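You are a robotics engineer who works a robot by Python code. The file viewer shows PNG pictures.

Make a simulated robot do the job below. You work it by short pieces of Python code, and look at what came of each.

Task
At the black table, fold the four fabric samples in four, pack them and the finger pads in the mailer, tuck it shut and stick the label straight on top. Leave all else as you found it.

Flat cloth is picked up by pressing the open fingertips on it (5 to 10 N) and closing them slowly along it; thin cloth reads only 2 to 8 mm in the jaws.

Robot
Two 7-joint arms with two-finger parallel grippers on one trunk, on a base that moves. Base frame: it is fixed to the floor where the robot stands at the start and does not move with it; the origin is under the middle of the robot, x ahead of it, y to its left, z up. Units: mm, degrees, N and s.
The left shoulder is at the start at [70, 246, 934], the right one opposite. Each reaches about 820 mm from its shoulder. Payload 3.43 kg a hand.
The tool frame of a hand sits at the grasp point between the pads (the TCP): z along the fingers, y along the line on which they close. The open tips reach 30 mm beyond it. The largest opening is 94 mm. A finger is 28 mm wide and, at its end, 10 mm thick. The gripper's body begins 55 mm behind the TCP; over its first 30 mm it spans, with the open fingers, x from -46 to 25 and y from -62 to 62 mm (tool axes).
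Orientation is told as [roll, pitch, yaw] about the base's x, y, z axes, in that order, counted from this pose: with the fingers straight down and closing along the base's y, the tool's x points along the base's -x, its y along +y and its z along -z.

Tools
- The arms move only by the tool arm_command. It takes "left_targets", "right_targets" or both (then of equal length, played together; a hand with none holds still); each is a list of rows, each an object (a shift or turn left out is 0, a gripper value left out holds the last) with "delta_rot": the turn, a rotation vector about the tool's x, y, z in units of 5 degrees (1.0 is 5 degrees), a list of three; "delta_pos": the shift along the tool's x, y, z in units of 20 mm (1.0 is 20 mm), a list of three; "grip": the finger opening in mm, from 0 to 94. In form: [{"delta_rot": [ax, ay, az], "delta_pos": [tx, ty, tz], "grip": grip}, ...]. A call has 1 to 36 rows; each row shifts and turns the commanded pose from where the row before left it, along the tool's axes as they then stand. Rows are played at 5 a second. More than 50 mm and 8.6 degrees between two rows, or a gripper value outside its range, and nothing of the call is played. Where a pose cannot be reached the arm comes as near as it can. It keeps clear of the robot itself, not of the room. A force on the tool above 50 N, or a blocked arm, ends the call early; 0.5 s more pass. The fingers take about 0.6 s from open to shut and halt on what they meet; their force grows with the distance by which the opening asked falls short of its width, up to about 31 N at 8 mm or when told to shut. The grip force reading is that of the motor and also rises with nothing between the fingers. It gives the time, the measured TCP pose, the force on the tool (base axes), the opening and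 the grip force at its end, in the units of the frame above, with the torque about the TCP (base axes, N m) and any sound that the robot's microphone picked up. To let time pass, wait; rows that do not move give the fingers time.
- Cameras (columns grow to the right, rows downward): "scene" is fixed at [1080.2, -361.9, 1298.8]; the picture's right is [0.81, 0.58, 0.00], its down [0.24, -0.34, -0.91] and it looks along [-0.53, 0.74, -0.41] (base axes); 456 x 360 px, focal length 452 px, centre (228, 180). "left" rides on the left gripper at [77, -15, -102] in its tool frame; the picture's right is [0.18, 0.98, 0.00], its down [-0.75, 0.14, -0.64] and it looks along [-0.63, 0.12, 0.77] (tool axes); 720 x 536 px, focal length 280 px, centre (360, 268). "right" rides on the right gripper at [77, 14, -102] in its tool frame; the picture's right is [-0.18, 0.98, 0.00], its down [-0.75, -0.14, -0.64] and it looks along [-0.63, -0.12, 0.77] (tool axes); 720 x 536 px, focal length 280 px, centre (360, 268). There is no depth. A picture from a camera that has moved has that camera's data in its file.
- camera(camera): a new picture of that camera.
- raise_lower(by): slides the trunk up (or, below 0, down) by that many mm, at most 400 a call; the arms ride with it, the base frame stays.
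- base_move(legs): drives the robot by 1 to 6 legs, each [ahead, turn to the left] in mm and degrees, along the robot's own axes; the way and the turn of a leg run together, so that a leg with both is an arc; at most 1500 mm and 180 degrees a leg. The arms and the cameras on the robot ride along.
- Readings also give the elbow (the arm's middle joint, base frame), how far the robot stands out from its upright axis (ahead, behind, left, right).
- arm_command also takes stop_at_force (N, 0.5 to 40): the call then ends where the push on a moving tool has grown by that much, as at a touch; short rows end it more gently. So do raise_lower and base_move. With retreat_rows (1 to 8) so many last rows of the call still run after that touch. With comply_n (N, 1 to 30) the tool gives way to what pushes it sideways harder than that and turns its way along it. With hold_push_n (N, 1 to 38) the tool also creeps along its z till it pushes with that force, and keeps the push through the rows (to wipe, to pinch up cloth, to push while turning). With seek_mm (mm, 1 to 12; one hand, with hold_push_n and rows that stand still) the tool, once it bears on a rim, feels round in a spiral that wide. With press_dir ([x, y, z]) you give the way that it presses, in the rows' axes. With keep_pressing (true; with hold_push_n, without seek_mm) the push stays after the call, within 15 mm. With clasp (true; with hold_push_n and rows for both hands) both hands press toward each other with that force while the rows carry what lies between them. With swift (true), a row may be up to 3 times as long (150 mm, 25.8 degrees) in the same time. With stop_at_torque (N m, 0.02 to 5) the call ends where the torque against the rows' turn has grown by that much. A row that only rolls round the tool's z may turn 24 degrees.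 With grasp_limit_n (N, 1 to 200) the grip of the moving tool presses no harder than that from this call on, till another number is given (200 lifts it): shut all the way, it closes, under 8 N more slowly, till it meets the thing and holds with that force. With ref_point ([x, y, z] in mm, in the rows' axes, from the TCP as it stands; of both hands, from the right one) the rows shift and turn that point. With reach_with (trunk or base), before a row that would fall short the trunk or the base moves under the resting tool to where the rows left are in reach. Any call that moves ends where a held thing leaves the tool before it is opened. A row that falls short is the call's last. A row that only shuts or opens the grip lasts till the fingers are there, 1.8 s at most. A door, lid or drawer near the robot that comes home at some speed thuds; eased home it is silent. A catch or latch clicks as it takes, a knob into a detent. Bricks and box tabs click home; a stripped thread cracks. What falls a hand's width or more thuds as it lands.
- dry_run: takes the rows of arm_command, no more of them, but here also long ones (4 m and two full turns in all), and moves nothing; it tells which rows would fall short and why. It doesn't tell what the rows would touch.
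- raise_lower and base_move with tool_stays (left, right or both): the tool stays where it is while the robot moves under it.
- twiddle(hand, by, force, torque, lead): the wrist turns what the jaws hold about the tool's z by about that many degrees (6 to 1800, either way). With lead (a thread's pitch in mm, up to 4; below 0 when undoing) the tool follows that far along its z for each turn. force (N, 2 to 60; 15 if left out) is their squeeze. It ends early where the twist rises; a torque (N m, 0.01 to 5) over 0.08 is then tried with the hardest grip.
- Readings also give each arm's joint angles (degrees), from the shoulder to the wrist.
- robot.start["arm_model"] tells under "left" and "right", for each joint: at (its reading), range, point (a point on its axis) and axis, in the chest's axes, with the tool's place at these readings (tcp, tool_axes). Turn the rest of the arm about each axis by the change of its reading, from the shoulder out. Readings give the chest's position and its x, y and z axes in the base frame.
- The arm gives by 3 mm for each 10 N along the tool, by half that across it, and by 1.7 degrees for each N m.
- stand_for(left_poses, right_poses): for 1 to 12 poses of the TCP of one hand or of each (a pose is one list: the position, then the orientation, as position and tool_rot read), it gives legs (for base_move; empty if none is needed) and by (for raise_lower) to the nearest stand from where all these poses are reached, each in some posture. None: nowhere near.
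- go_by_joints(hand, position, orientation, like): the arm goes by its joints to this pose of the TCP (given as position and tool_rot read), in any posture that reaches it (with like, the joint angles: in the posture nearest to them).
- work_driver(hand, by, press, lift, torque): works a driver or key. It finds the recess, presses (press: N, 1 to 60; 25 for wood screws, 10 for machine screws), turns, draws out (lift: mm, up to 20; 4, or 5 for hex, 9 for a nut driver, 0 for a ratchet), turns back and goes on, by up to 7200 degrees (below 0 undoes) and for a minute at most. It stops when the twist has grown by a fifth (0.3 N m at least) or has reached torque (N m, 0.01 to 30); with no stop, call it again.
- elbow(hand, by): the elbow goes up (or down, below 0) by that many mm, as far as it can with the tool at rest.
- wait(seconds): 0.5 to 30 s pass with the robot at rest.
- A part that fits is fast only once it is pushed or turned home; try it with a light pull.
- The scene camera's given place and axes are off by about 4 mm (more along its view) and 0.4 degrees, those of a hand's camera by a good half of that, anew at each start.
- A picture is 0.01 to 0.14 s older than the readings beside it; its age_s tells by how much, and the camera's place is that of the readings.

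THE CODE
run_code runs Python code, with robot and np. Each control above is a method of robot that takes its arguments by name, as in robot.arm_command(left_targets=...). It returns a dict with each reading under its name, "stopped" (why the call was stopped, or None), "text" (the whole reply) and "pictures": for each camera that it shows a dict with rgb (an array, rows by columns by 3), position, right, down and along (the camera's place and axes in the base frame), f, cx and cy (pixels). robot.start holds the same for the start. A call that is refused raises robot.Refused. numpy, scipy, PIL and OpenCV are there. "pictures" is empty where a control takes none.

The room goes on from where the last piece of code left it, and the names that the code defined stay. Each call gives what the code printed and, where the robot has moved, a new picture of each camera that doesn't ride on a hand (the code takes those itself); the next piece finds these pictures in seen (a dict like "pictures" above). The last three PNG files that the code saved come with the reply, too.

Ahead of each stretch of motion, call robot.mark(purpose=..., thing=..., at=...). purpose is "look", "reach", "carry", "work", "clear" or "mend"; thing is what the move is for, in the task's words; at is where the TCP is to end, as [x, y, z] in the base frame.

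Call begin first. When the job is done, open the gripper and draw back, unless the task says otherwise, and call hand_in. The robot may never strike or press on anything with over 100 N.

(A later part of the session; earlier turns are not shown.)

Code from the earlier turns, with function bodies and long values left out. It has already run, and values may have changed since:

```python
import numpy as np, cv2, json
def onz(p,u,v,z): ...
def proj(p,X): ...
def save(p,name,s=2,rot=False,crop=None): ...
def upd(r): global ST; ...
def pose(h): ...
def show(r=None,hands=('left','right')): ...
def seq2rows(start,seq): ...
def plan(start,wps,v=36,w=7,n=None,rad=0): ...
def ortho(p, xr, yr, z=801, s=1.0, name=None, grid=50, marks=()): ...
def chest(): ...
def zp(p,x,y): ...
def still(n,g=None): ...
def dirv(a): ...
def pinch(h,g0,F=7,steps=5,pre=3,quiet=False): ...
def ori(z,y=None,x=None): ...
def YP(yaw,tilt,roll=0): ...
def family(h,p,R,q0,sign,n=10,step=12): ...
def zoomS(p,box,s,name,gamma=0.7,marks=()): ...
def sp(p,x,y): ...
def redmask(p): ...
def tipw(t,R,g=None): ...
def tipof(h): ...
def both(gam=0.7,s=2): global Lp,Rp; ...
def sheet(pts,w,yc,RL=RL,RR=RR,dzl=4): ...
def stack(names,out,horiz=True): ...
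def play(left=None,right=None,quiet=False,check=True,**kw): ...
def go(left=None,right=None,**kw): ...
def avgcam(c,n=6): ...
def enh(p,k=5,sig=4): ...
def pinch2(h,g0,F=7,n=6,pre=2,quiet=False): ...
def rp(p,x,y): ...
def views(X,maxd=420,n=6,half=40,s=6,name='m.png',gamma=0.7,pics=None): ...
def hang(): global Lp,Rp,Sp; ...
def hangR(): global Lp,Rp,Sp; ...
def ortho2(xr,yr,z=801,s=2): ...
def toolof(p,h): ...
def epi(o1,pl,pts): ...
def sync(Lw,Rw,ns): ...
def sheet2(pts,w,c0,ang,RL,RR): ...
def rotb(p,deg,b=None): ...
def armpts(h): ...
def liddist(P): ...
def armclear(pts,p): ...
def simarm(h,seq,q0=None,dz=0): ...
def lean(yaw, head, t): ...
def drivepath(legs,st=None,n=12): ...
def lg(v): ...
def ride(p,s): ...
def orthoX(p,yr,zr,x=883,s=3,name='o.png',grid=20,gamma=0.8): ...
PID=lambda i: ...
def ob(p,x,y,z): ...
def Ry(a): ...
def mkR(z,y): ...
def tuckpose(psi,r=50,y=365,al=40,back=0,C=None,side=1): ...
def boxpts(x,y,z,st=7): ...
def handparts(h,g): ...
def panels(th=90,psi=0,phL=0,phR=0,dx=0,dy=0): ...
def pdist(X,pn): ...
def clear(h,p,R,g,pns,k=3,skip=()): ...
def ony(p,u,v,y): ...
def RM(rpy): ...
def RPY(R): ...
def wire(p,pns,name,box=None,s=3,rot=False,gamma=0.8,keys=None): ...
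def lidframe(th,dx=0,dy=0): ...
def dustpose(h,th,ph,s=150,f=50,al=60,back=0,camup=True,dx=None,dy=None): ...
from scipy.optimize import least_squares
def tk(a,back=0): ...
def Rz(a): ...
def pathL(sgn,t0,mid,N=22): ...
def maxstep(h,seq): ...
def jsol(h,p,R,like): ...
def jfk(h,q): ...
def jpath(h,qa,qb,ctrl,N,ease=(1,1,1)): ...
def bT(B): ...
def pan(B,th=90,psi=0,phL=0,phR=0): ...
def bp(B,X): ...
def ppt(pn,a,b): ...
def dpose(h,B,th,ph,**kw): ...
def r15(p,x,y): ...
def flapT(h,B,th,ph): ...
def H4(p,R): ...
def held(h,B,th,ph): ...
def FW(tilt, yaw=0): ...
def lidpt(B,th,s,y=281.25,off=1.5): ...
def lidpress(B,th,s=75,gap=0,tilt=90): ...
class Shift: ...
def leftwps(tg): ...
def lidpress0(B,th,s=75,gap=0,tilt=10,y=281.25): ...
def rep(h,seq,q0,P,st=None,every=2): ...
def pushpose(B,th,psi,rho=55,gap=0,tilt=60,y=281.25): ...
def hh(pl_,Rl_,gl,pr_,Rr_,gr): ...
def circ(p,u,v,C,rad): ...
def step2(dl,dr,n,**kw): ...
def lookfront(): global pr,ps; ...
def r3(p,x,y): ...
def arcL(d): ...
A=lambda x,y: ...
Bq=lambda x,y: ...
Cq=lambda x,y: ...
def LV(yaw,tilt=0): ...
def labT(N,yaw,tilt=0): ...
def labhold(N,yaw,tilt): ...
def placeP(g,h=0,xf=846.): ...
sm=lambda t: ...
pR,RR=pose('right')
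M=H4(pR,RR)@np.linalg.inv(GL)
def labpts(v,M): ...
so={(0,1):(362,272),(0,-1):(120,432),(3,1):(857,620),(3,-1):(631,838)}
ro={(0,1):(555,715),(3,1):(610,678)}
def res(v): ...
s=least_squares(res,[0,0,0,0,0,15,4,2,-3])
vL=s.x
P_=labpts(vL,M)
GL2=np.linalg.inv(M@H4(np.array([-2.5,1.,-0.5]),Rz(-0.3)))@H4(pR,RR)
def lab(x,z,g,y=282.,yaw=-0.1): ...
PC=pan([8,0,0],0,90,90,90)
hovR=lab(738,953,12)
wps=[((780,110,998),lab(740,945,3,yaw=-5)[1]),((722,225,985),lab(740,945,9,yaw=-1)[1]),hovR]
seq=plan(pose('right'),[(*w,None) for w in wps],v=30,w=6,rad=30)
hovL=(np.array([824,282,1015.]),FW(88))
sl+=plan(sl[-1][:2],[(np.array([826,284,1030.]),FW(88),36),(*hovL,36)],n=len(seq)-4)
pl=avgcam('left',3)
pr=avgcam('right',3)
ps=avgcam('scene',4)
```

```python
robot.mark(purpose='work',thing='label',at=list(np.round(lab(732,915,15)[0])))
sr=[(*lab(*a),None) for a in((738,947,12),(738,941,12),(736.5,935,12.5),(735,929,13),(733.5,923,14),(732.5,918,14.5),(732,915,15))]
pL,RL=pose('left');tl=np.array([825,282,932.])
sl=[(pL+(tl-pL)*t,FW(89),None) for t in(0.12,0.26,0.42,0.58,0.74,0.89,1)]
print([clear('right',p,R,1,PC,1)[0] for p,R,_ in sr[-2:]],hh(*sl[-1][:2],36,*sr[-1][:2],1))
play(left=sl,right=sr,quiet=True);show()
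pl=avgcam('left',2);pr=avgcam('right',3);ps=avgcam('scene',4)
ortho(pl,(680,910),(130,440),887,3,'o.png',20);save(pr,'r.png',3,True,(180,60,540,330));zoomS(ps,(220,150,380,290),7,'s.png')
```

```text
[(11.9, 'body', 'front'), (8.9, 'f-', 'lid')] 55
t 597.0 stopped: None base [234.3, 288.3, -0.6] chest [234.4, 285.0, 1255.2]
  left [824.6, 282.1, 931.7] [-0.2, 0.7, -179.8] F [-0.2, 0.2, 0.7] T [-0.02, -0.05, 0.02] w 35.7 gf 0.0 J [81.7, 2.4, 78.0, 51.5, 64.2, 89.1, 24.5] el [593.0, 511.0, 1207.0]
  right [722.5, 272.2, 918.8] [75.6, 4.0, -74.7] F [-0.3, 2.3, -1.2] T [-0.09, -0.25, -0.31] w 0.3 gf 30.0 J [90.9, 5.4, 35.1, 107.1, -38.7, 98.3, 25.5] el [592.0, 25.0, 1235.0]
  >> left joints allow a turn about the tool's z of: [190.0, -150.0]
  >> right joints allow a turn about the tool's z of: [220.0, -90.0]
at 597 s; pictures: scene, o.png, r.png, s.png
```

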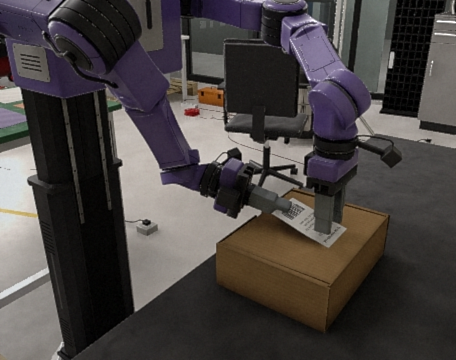

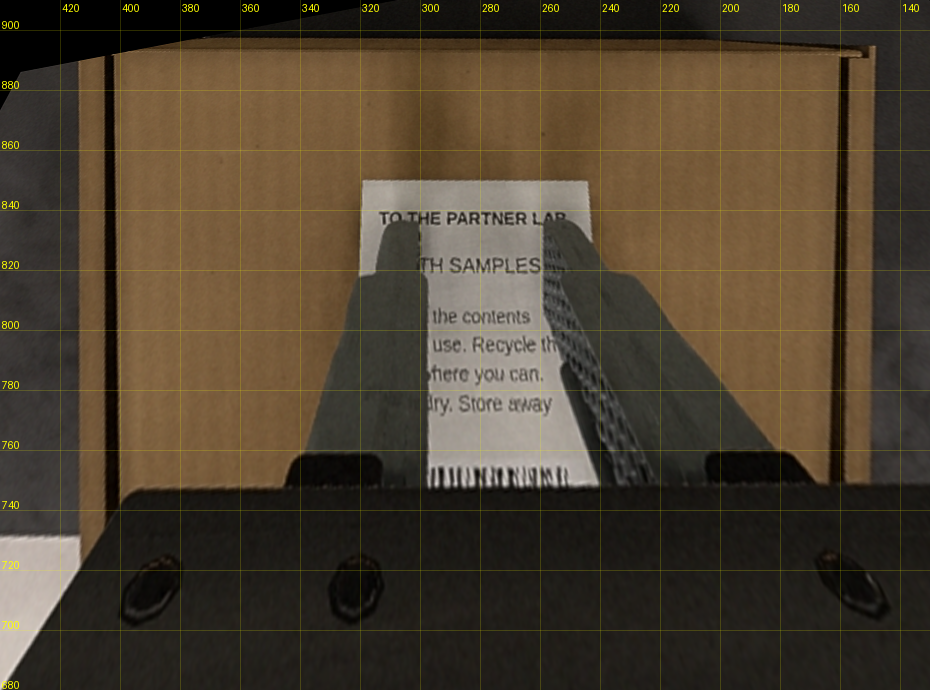

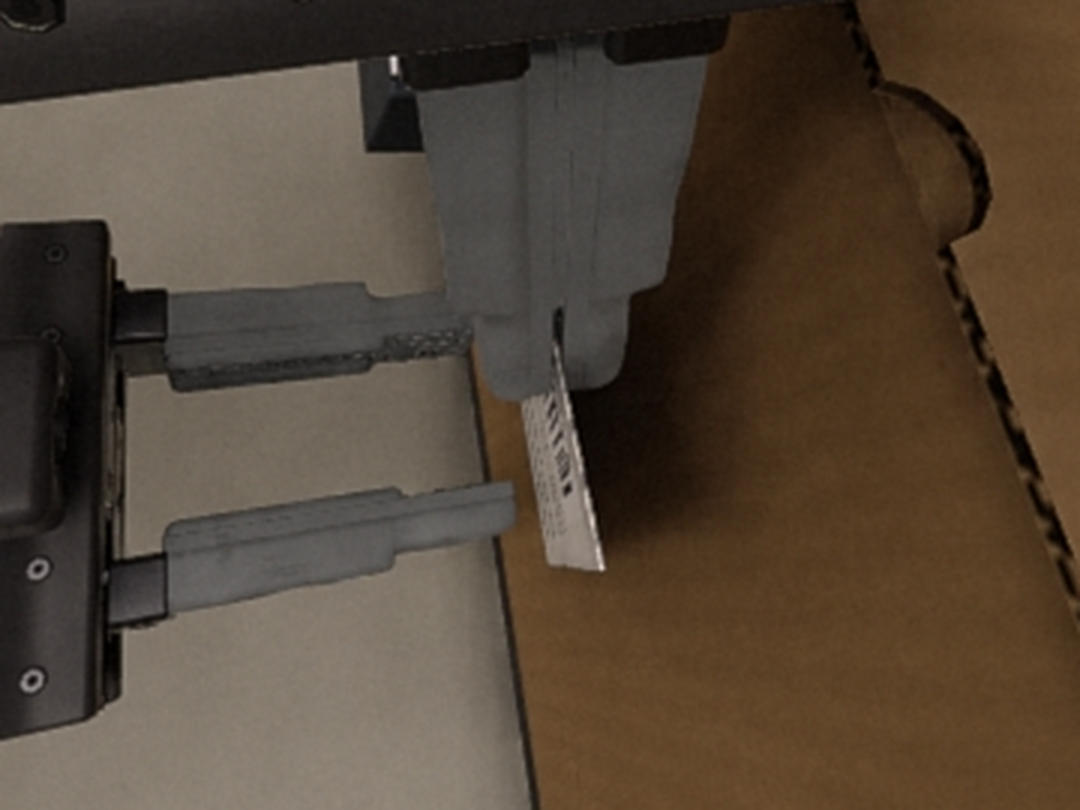

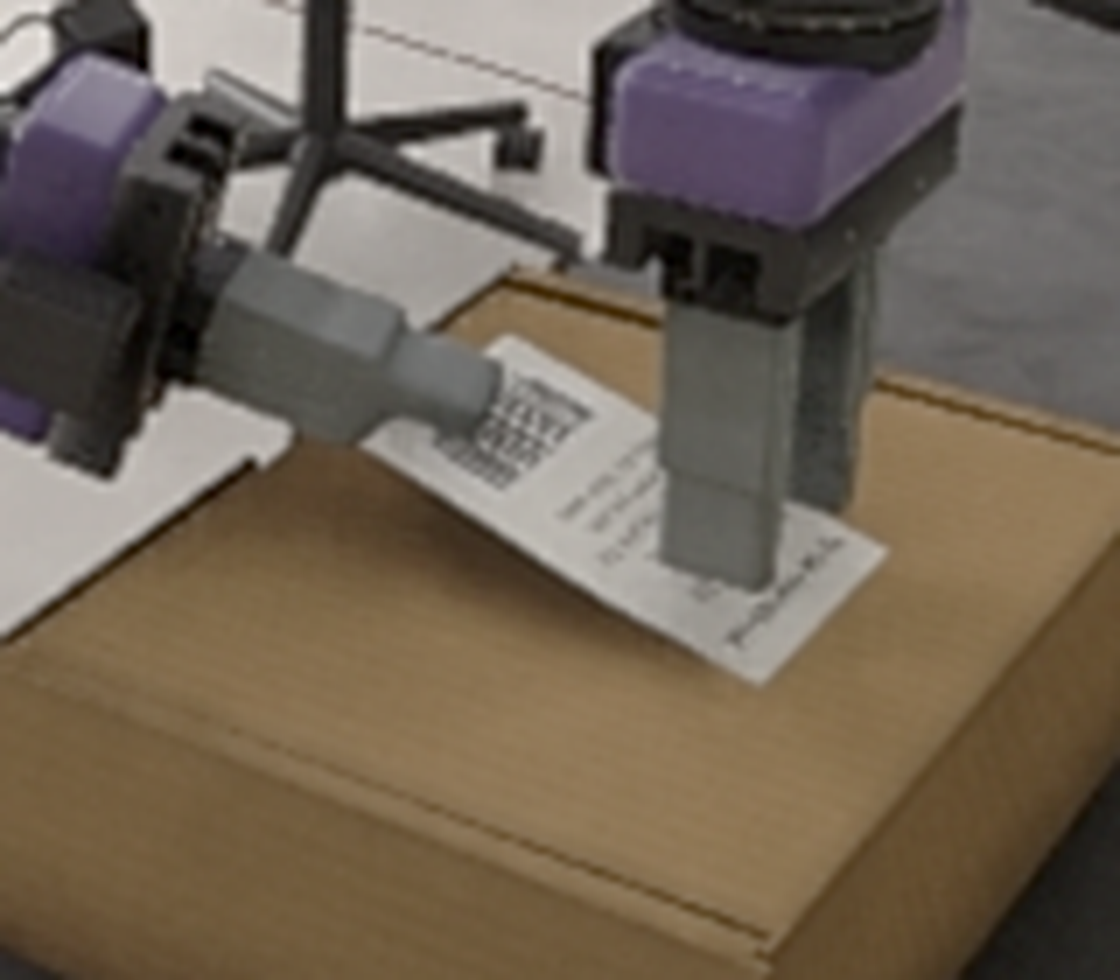

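```python
pL,RL=pose('left')
robot.mark(purpose='work',thing='label',at=[825,282,917])
r=go(left=[(np.array([826,282,913.]),FW(89))],v=5,stop_at_force=4,quiet=True);show(None,('left',))
r=upd(robot.arm_command(left_targets=still(4),hold_push_n=6,keep_pressing=True));show()
pl=avgcam('left',2);pr=avgcam('right',3);ps=avgcam('scene',4)
ortho(pl,(680,910),(130,440),887,3,'o.png',20);save(pr,'r.png',3,True,(180,60,540,330));zoomS(ps,(220,150,380,290),7,'s.png')
```

```text
t 598.6 stopped: stopped in row 4 (left hand): the force on the tool changed by as much as was asked; the commanded pose now lies on the row's line, as far along as the tool got base [234.3, 288.3, -0.6] chest [234.6, 284.9, 1255.1]
  left [826.6, 281.9, 916.1] [-0.1, 0.7, -179.8] F [-0.3, 0.2, 0.6] T [-0.02, -0.06, 0.02] w 35.7 gf 0.1 J [79.9, 1.2, 77.8, 48.7, 64.2, 87.6, 23.7] el [591.0, 505.0, 1198.0]
  >> left joints allow a turn about the tool's z of: [190.0, -150.0]
  >> stopped in row 4 (left hand): the force on the tool changed by as much as was asked; the commanded pose now lies on the row's line, as far along as the tool got
t 599.5 stopped: None base [234.3, 288.3, -0.6] chest [233.8, 285.1, 1255.3]
  left [826.1, 282.6, 915.1] [0.0, 0.8, -179.8] F [-2.3, 2.1, 6.1] T [-0.03, -0.08, 0.02] w 35.7 gf 0.2 J [79.7, 1.1, 77.8, 48.5, 64.2, 87.4, 23.7] el [590.0, 505.0, 1197.0]
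  right [722.7, 272.2, 918.8] [75.6, 4.0, -74.7] F [1.4, 1.9, -2.0] T [-0.11, -0.18, -0.36] w 0.3 gf 29.9 J [90.8, 5.4, 35.1, 107.0, -38.6, 98.1, 25.6] el [592.0, 25.0, 1235.0]
  >> left joints allow a turn about the tool's z of: [190.0, -150.0]
at 600 s; pictures: scene, o.png, r.png, s.png
```

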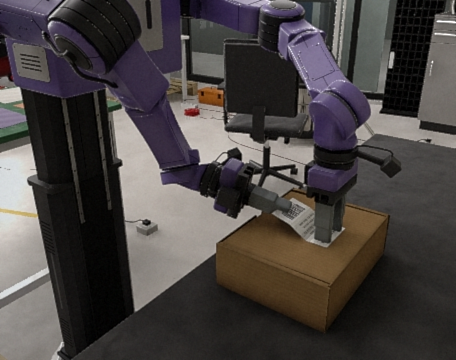

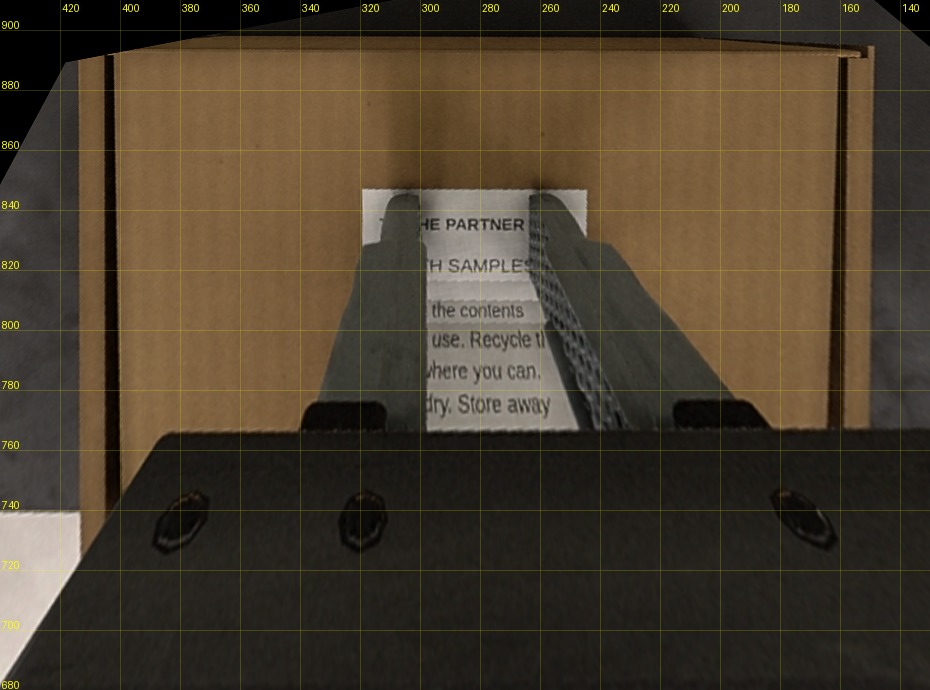

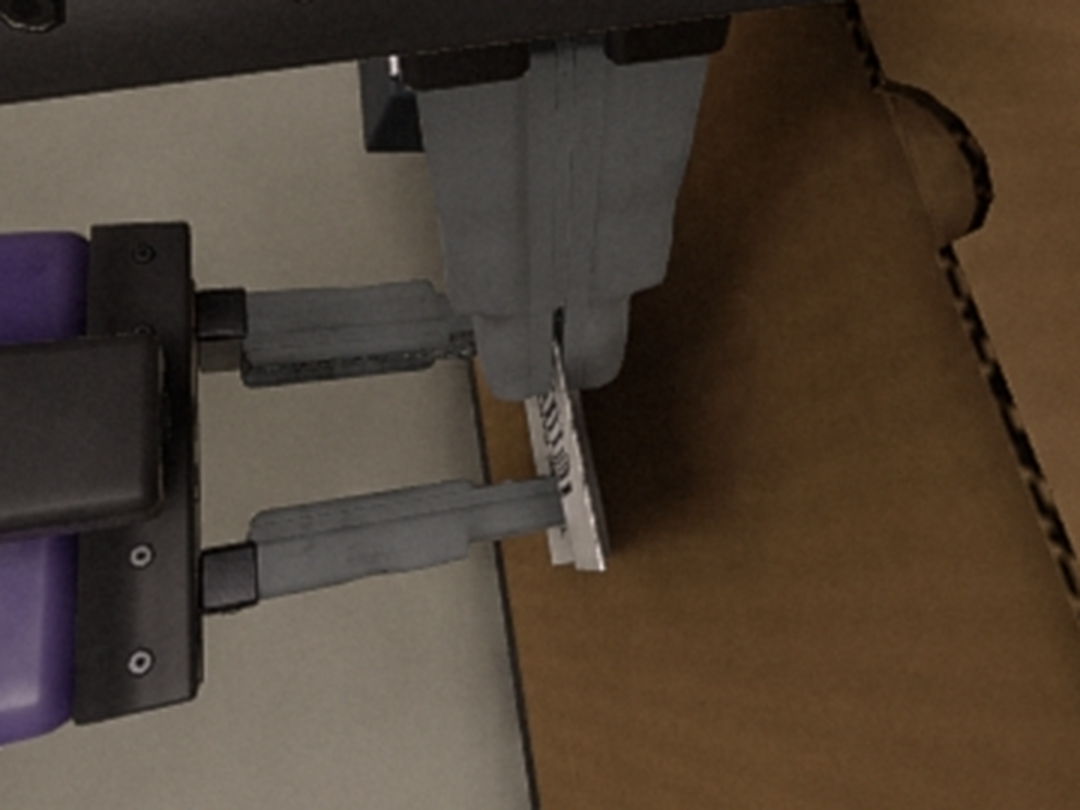

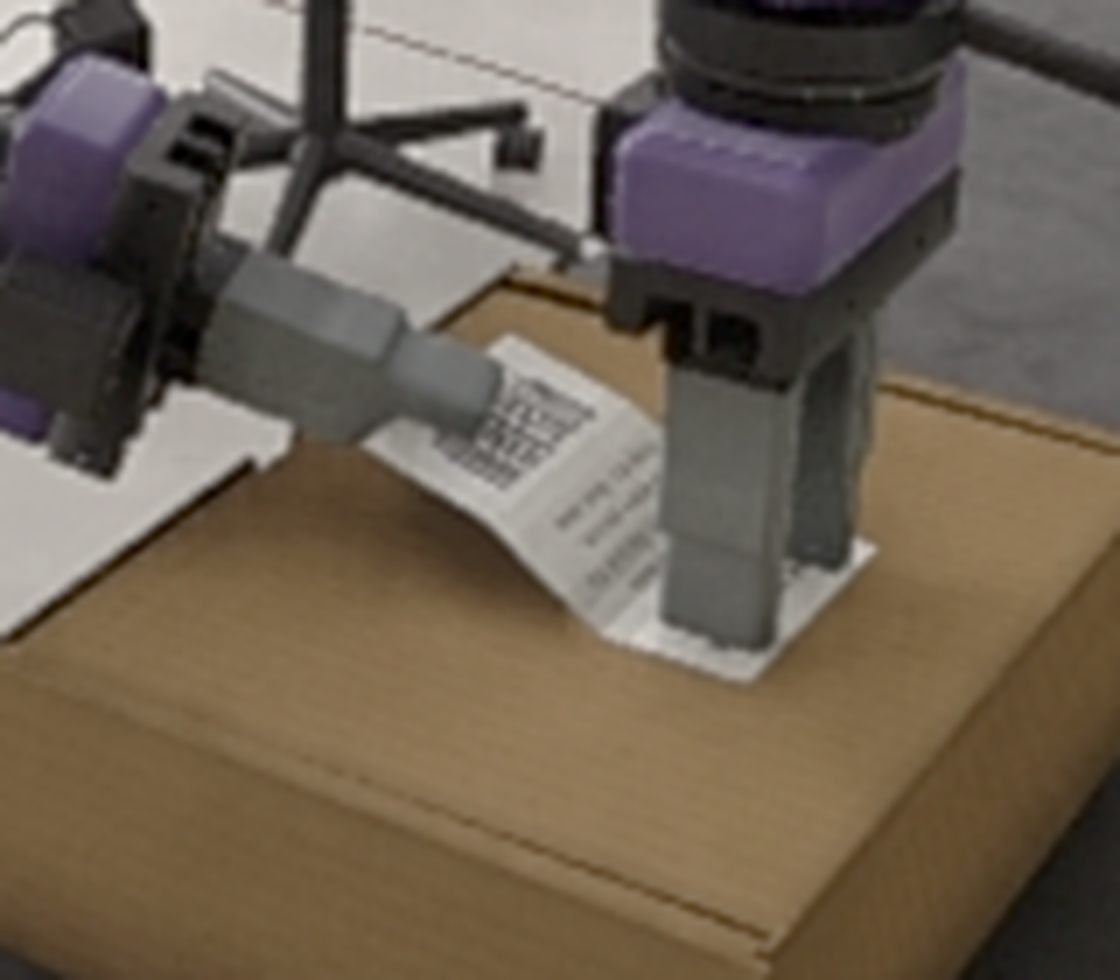

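```python
pR,RR=pose('right');zt=RR[:,2]
robot.mark(purpose='clear',thing='label',at=[660,240,950])
seq=[(pR+[0,0,1],RR,10),(pR+[0,0,2],RR,10),(pR-8*zt+[0,0,1],RR,10),(pR-22*zt+[0,0,1],RR,10),(pR-42*zt+[0,0,3],RR,12)]
print([clear('right',p,R,g,pan([8,0,0],-1.2,90,90,90),1)[0] for p,R,g in seq])
play(right=seq,quiet=True);show()
pl=avgcam('left',2);pr=avgcam('right',3);ps=avgcam('scene',4)
save(pr,'r.png',3,True,(180,60,540,330));zoomS(ps,(220,150,380,290),7,'s.png')
```

```text
[(9.5, 'f-', 'lid'), (10.5, 'f-', 'lid'), (11.7, 'f-', 'lid'), (15.4, 'f-', 'lid'), (17.9, 'f-', 'front')]
t 601.1 stopped: None base [234.3, 288.3, -0.6] chest [233.4, 285.1, 1255.2]
  left [826.2, 282.7, 914.9] [0.0, 1.1, -179.8] F [-1.6, 1.0, 7.0] T [-0.03, -0.17, 0.01] w 35.7 gf 0.1 J [79.7, 1.3, 77.8, 48.9, 64.0, 87.1, 24.1] el [590.0, 506.0, 1197.0]
  right [683.1, 260.1, 932.9] [75.6, 3.9, -74.7] F [0.1, 2.6, -1.1] T [-0.09, -0.23, -0.35] w 10.2 gf 0.0 J [93.6, 5.0, 33.1, 115.9, -42.1, 107.7, 22.5] el [593.0, 26.0, 1249.0]
  >> right joints allow a turn about the tool's z of: [180.0, -80.0]
at 601 s; pictures: scene, r.png, s.png
```

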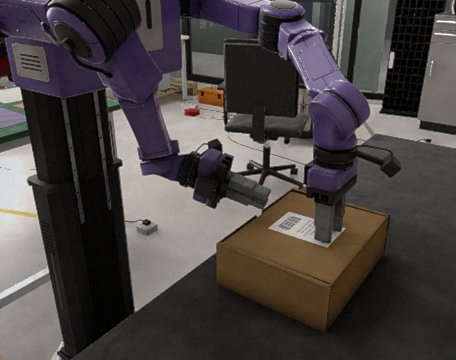

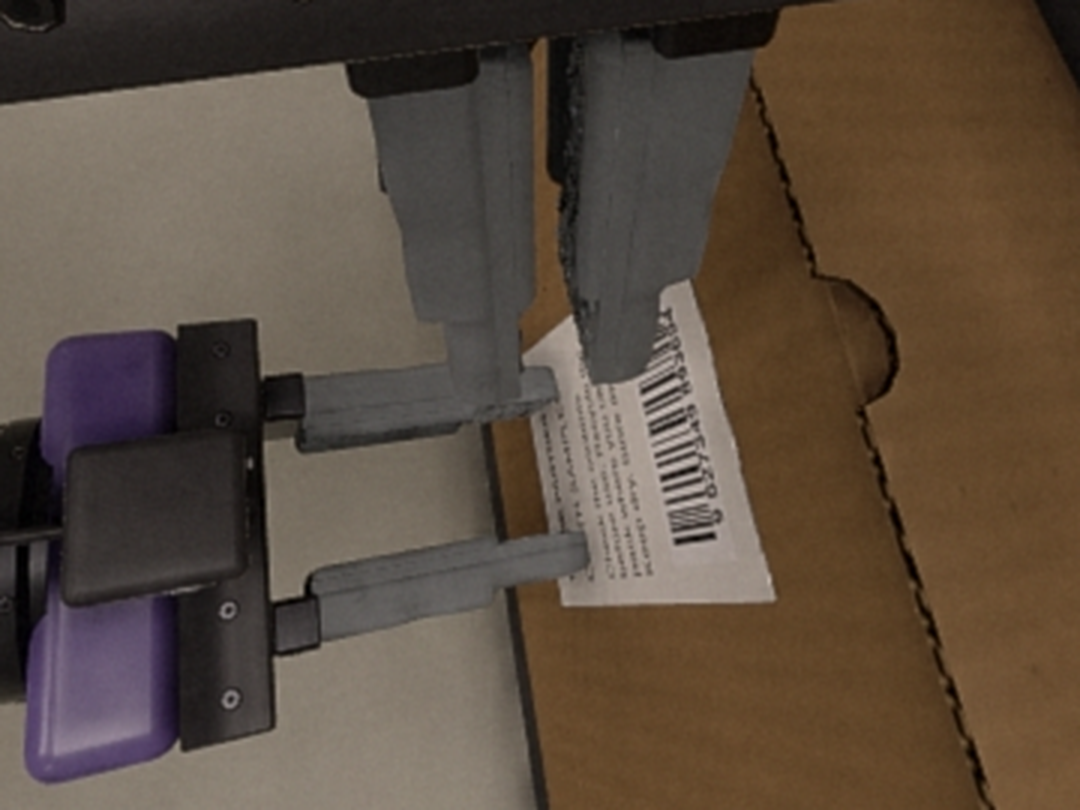

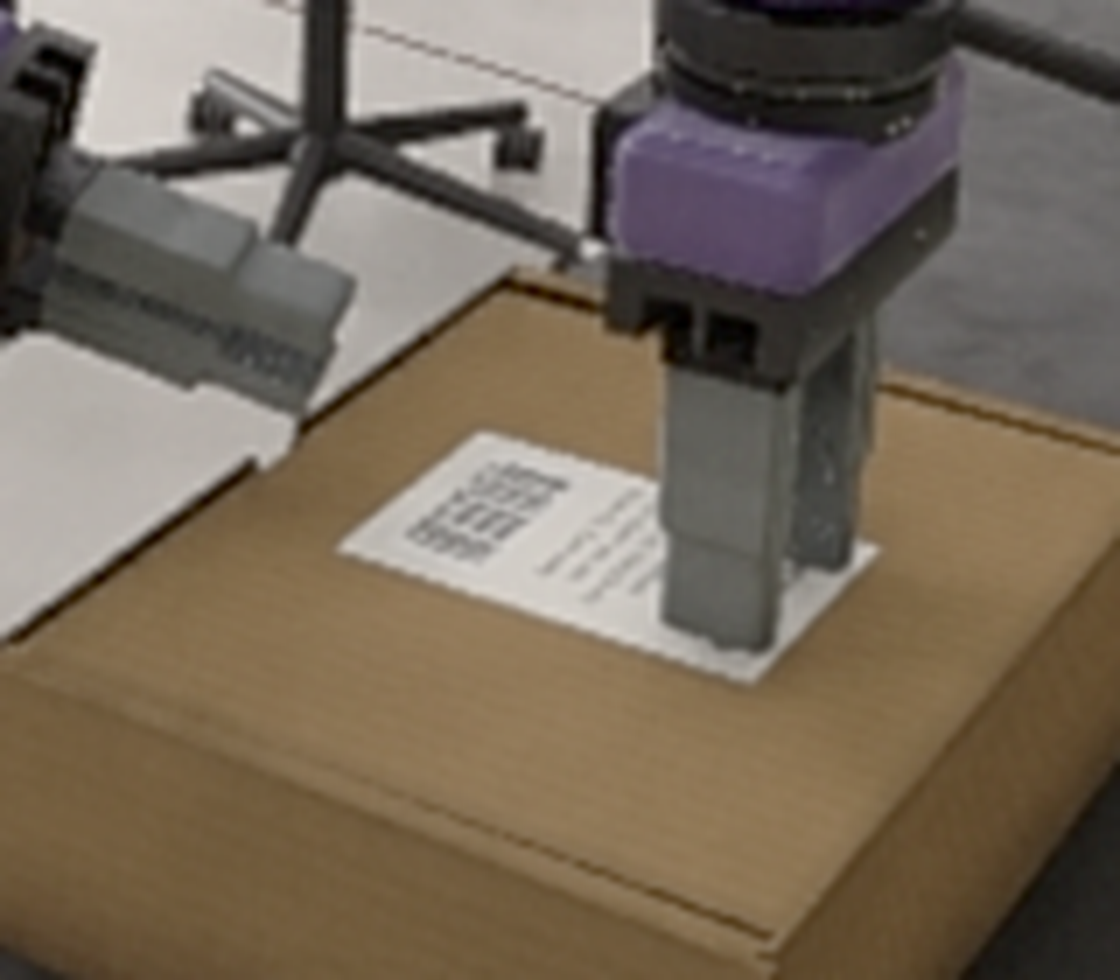

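```python
pL,RL=pose('left');pR,RR=pose('right')
robot.mark(purpose='work',thing='label',at=[787,282,914])
restR=(np.array([665,110,1000.]),RR,60)
sr=plan(pose('right'),[(pR+[-20,-40,35],RR,60),restR],n=6,rad=15)
sl=[(pL+np.array(d,float),FW(89),None) for d in((0,0,6),(-8,0,13),(-22,0,14),(-34,0,12),(-39,-0.5,8),(-39,-0.5,5))]
print(min(clear('right',p,R,60,PC,1)[0] for p,R,g in sr),[hh(a[0],a[1],36,b[0],b[1],60) for a,b in zip(sl,sr)])
play(left=sl,right=sr,quiet=True)
r=upd(robot.arm_command(left_targets=still(7),hold_push_n=6));show()
ps=avgcam('scene',4);zoomS(ps,(200,150,400,340),6,'s.png')
pl=avgcam('left',2);ortho(pl,(680,910),(130,440),885,3,'o.png',20);
```

```text
(15.0, 'f-', 'lid') [64, 65, 58, 58, 75, 100]
t 604.4 stopped: None base [234.3, 288.3, -0.6] chest [233.6, 285.0, 1255.2]
  left [786.9, 281.6, 914.0] [0.0, 1.3, 179.7] F [-0.6, 1.5, 6.2] T [-0.01, -0.07, 0.02] w 35.7 gf 0.1 J [80.7, 8.0, 76.9, 64.9, 61.4, 86.2, 33.8] el [592.0, 540.0, 1202.0]
  right [664.7, 110.8, 999.3] [75.6, 3.9, -74.7] F [0.0, 2.8, -1.4] T [-0.1, -0.25, -0.38] w 59.8 gf 0.0 J [116.2, 23.8, 10.7, 138.3, -57.5, 103.8, 32.9] el [554.0, -76.0, 1347.0]
  >> left joints allow a turn about the tool's z of: [210.0, -180.0]
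at 604 s; pictures: scene, s.png, o.png
```

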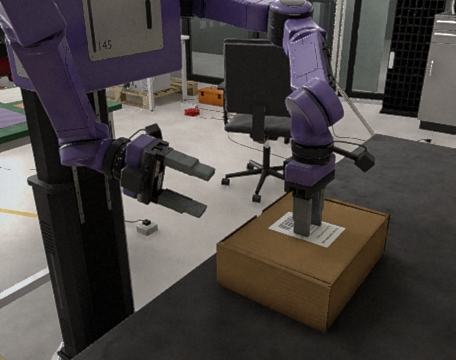

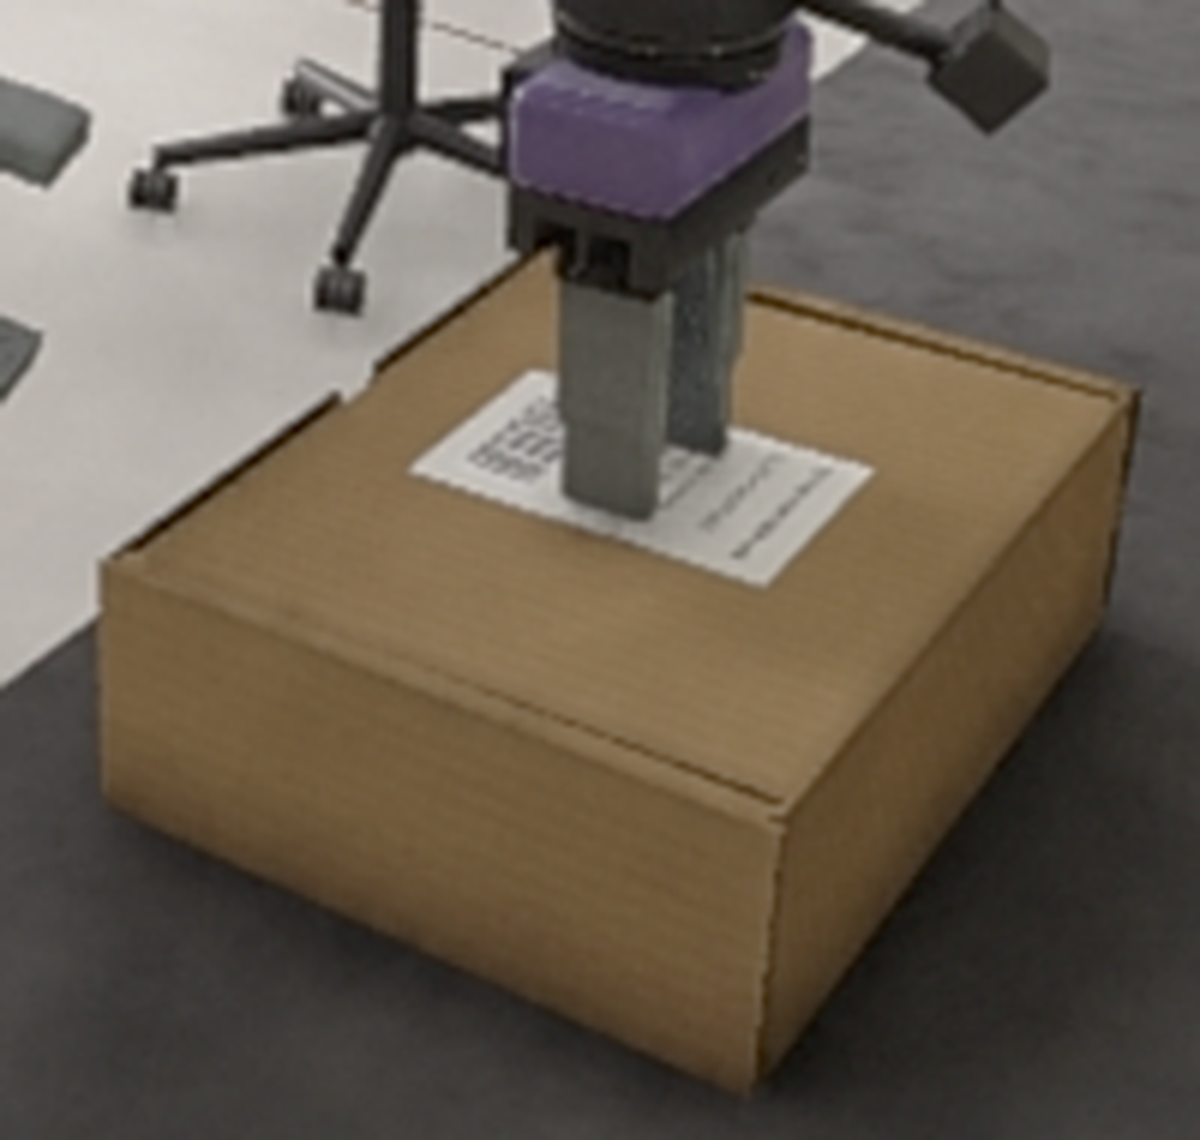

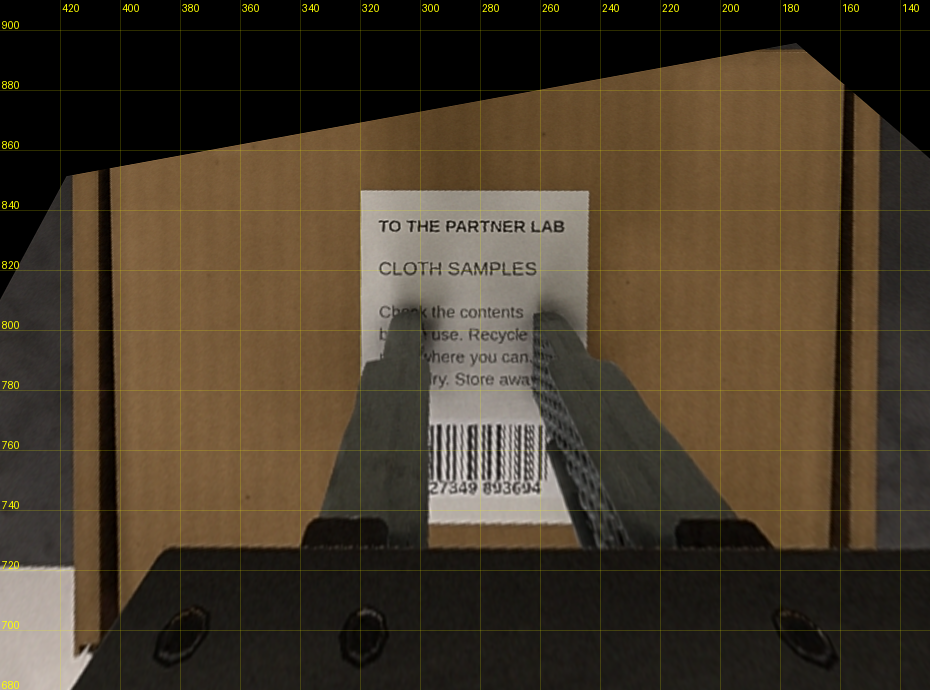

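```python
pL,RL=pose('left')
robot.mark(purpose='work',thing='label',at=[749,282,911])
sl=[(pL+np.array(d,float),FW(89),None) for d in((0,0,6),(-8,0,12),(-21,0,12),(-33,0,9),(-38,0,5),(-38,0,3))]
play(left=sl,quiet=True)
r=upd(robot.arm_command(left_targets=still(8),hold_push_n=7));show(None,('left',))
ps=avgcam('scene',4);zoomS(ps,(200,150,400,340),6,'s.png')
pl=avgcam('left',2);ortho(pl,(660,890),(130,440),884,3,'o.png',20);
```

```text
t 607.8 stopped: None base [234.3, 288.3, -0.6] chest [233.4, 285.2, 1255.2]
  left [748.9, 281.3, 913.2] [-0.1, 0.8, -179.8] F [-0.9, 1.9, 7.2] T [-0.04, -0.11, 0.0] w 35.7 gf 0.1 J [81.2, 12.1, 76.2, 76.0, 59.3, 86.2, 41.6] el [591.0, 561.0, 1204.0]
  >> left joints allow a turn about the tool's z of: [210.0, -180.0]
at 608 s; pictures: scene, s.png, o.png
```

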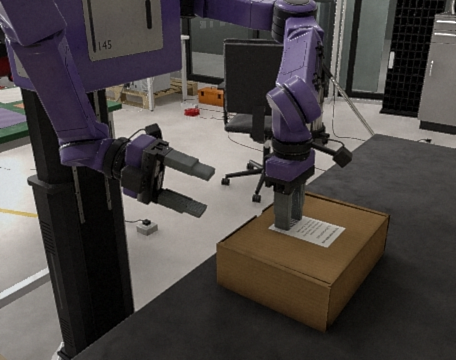

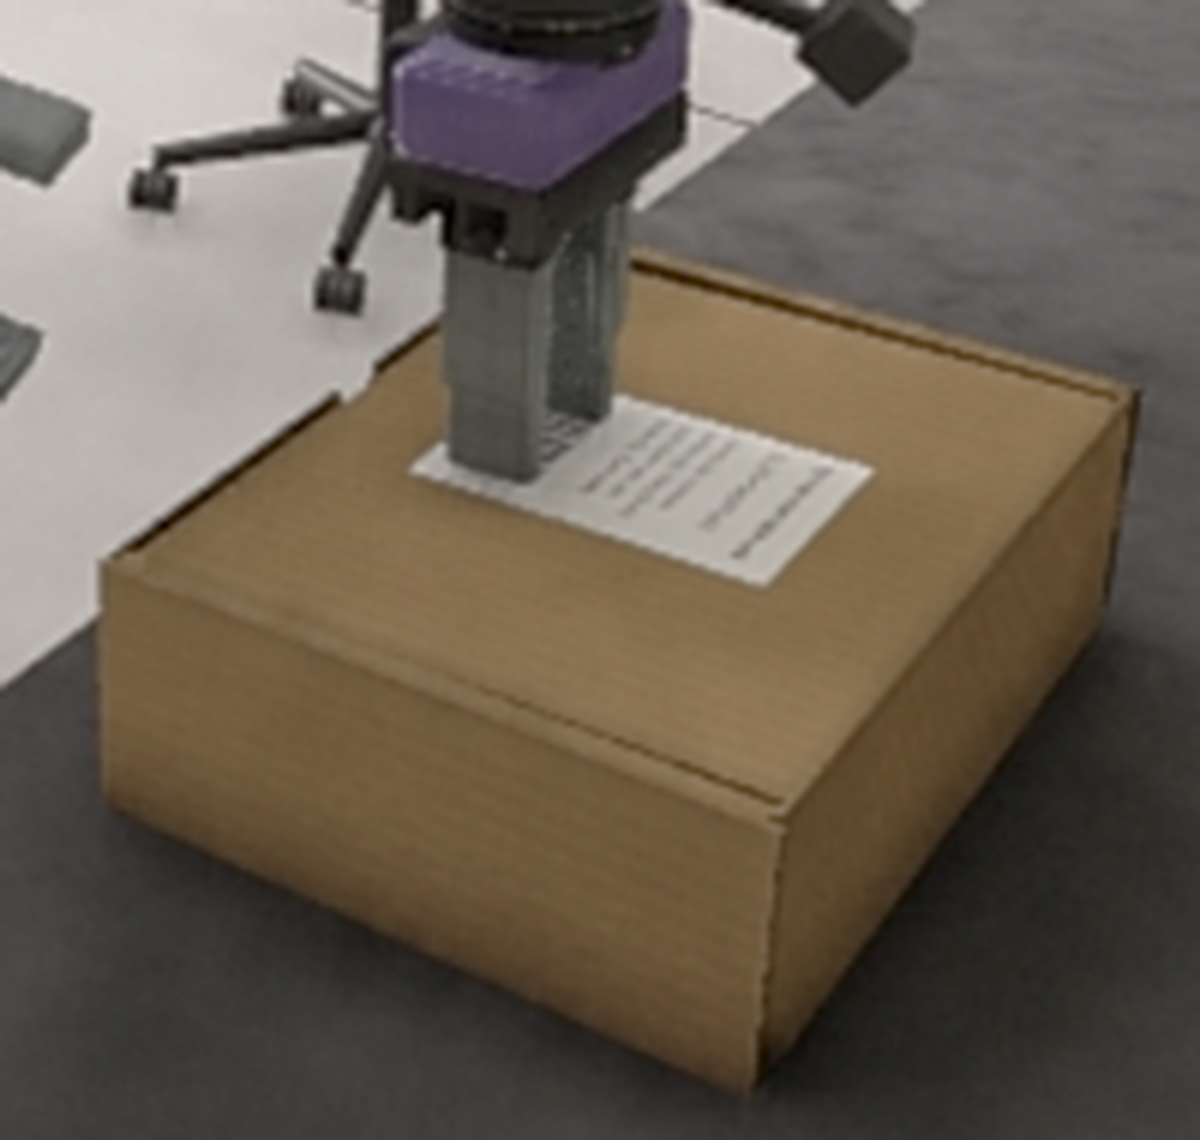

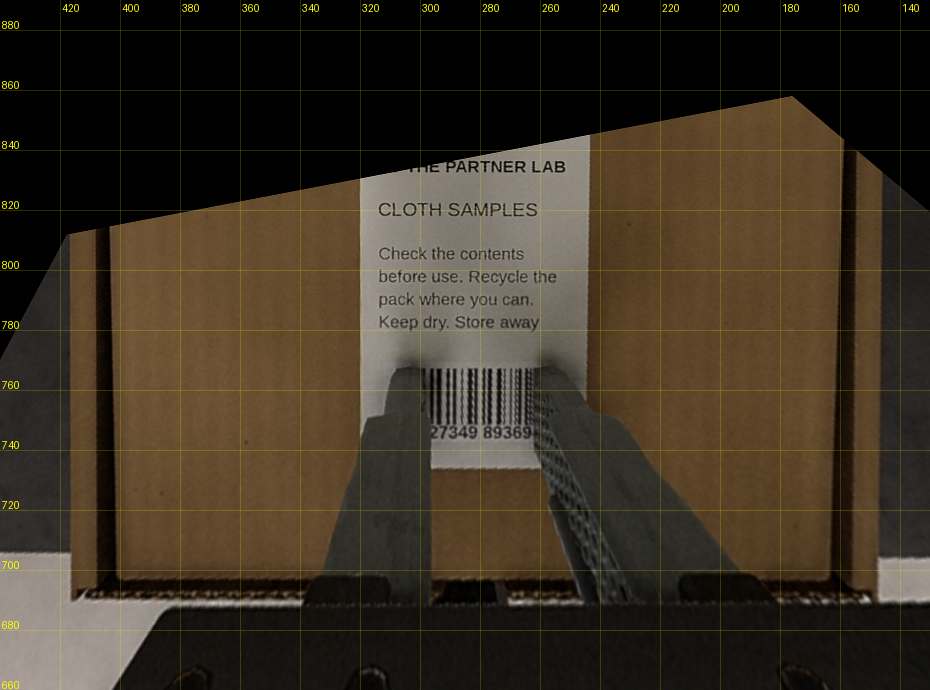

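```python
pl0=pl;ps0=avgcam('scene',8)
pL,RL=pose('left')
robot.mark(purpose='work',thing='label',at=[743,282,913])
r=play(left=[(pL+[-1.5*(i+1),0,0],RL,None) for i in range(4)],hold_push_n=5,quiet=True);show(None,('left',))
ps=avgcam('scene',8);pl=avgcam('left',2);ortho(pl,(660,890),(130,440),884,3,'o.png',20)
def shift(a,b,box):
    A_=a['f32'].mean(2)[box[1]:box[3],box[0]:box[2]].astype(np.float32);B_=b['f32'].mean(2)[box[1]:box[3],box[0]:box[2]].astype(np.float32)
    W=np.eye(2,3,dtype=np.float32);cv2.findTransformECC(A_,B_,W,cv2.MOTION_TRANSLATION);return W[:,2].round(2)
print('label',shift(ps0,ps,(312,220,352,254)),'box corner',shift(ps0,ps,(310,275,345,340)),'box front',shift(ps0,ps,(205,232,240,290)))
```

```text
t 609.1 stopped: None base [234.3, 288.3, -0.6] chest [234.3, 284.9, 1255.2]
  left [744.1, 281.9, 913.0] [0.0, 1.0, -179.8] F [2.5, -0.6, 4.5] T [-0.02, -0.1, 0.02] w 35.7 gf 0.1 J [81.3, 12.9, 76.1, 77.9, 58.8, 86.1, 42.8] el [591.0, 565.0, 1205.0]
  >> left joints allow a turn about the tool's z of: [220.0, -180.0]
label [-0.3 -0.1] box corner [-0.4 -0.1] box front [-0.3 -0. ]
at 609 s; pictures: scene, o.png
```

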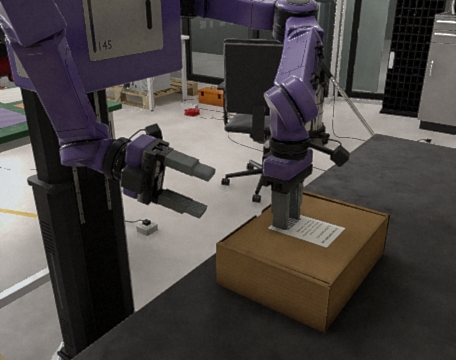

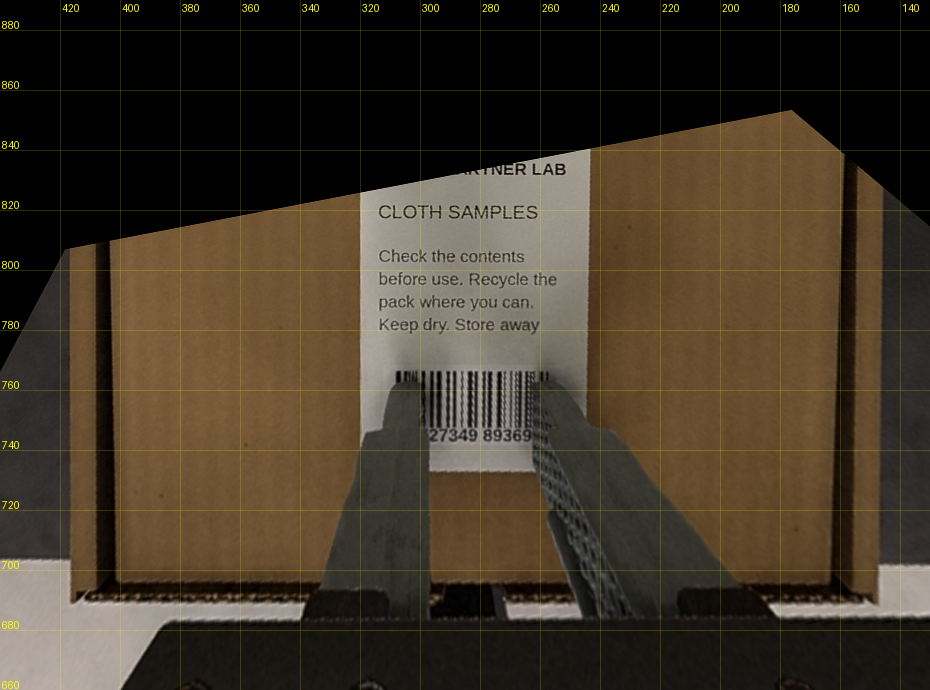

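```python
pL,RL=pose('left')
robot.mark(purpose='clear',thing='label',at=[770,330,1090])
seq=[(pL+[0,0,12],RL,None)]+plan((pL+[0,0,12],RL),[(pL+[4,6,70],RL,70),(np.array([775,330,1090.]),FW(84),70)],v=40,rad=20)
play(left=seq,quiet=True);show()
r=upd(robot.wait(seconds=2))
pl=avgcam('left',3);ortho(pl,(660,920),(130,440),885,3.5,'o.png',20)
ps=avgcam('scene',6);zoomS(ps,(190,160,410,345),6,'s.png')
pr=avgcam('right',3);save(pr,'r.png',1.6,True)
```

```text
t 611.0 stopped: None base [234.3, 288.3, -0.6] chest [234.7, 284.8, 1255.2]
  left [774.9, 330.0, 1087.9] [-0.1, 5.7, -179.9] F [-0.2, -0.3, 0.3] T [0.02, -0.03, 0.0] w 69.7 gf 0.1 J [100.7, 23.2, 80.1, 87.5, 64.5, 99.1, 33.8] el [581.0, 616.0, 1302.0]
  right [665.5, 110.6, 999.1] [75.6, 4.0, -74.7] F [-0.2, 2.3, -1.1] T [-0.09, -0.23, -0.32] w 59.8 gf 0.0 J [116.2, 23.8, 10.7, 138.3, -57.5, 103.8, 32.9] el [554.0, -76.0, 1347.0]
  >> left joints allow a turn about the tool's z of: [210.0, -190.0]
at 613 s; pictures: scene, o.png, s.png, r.png
```

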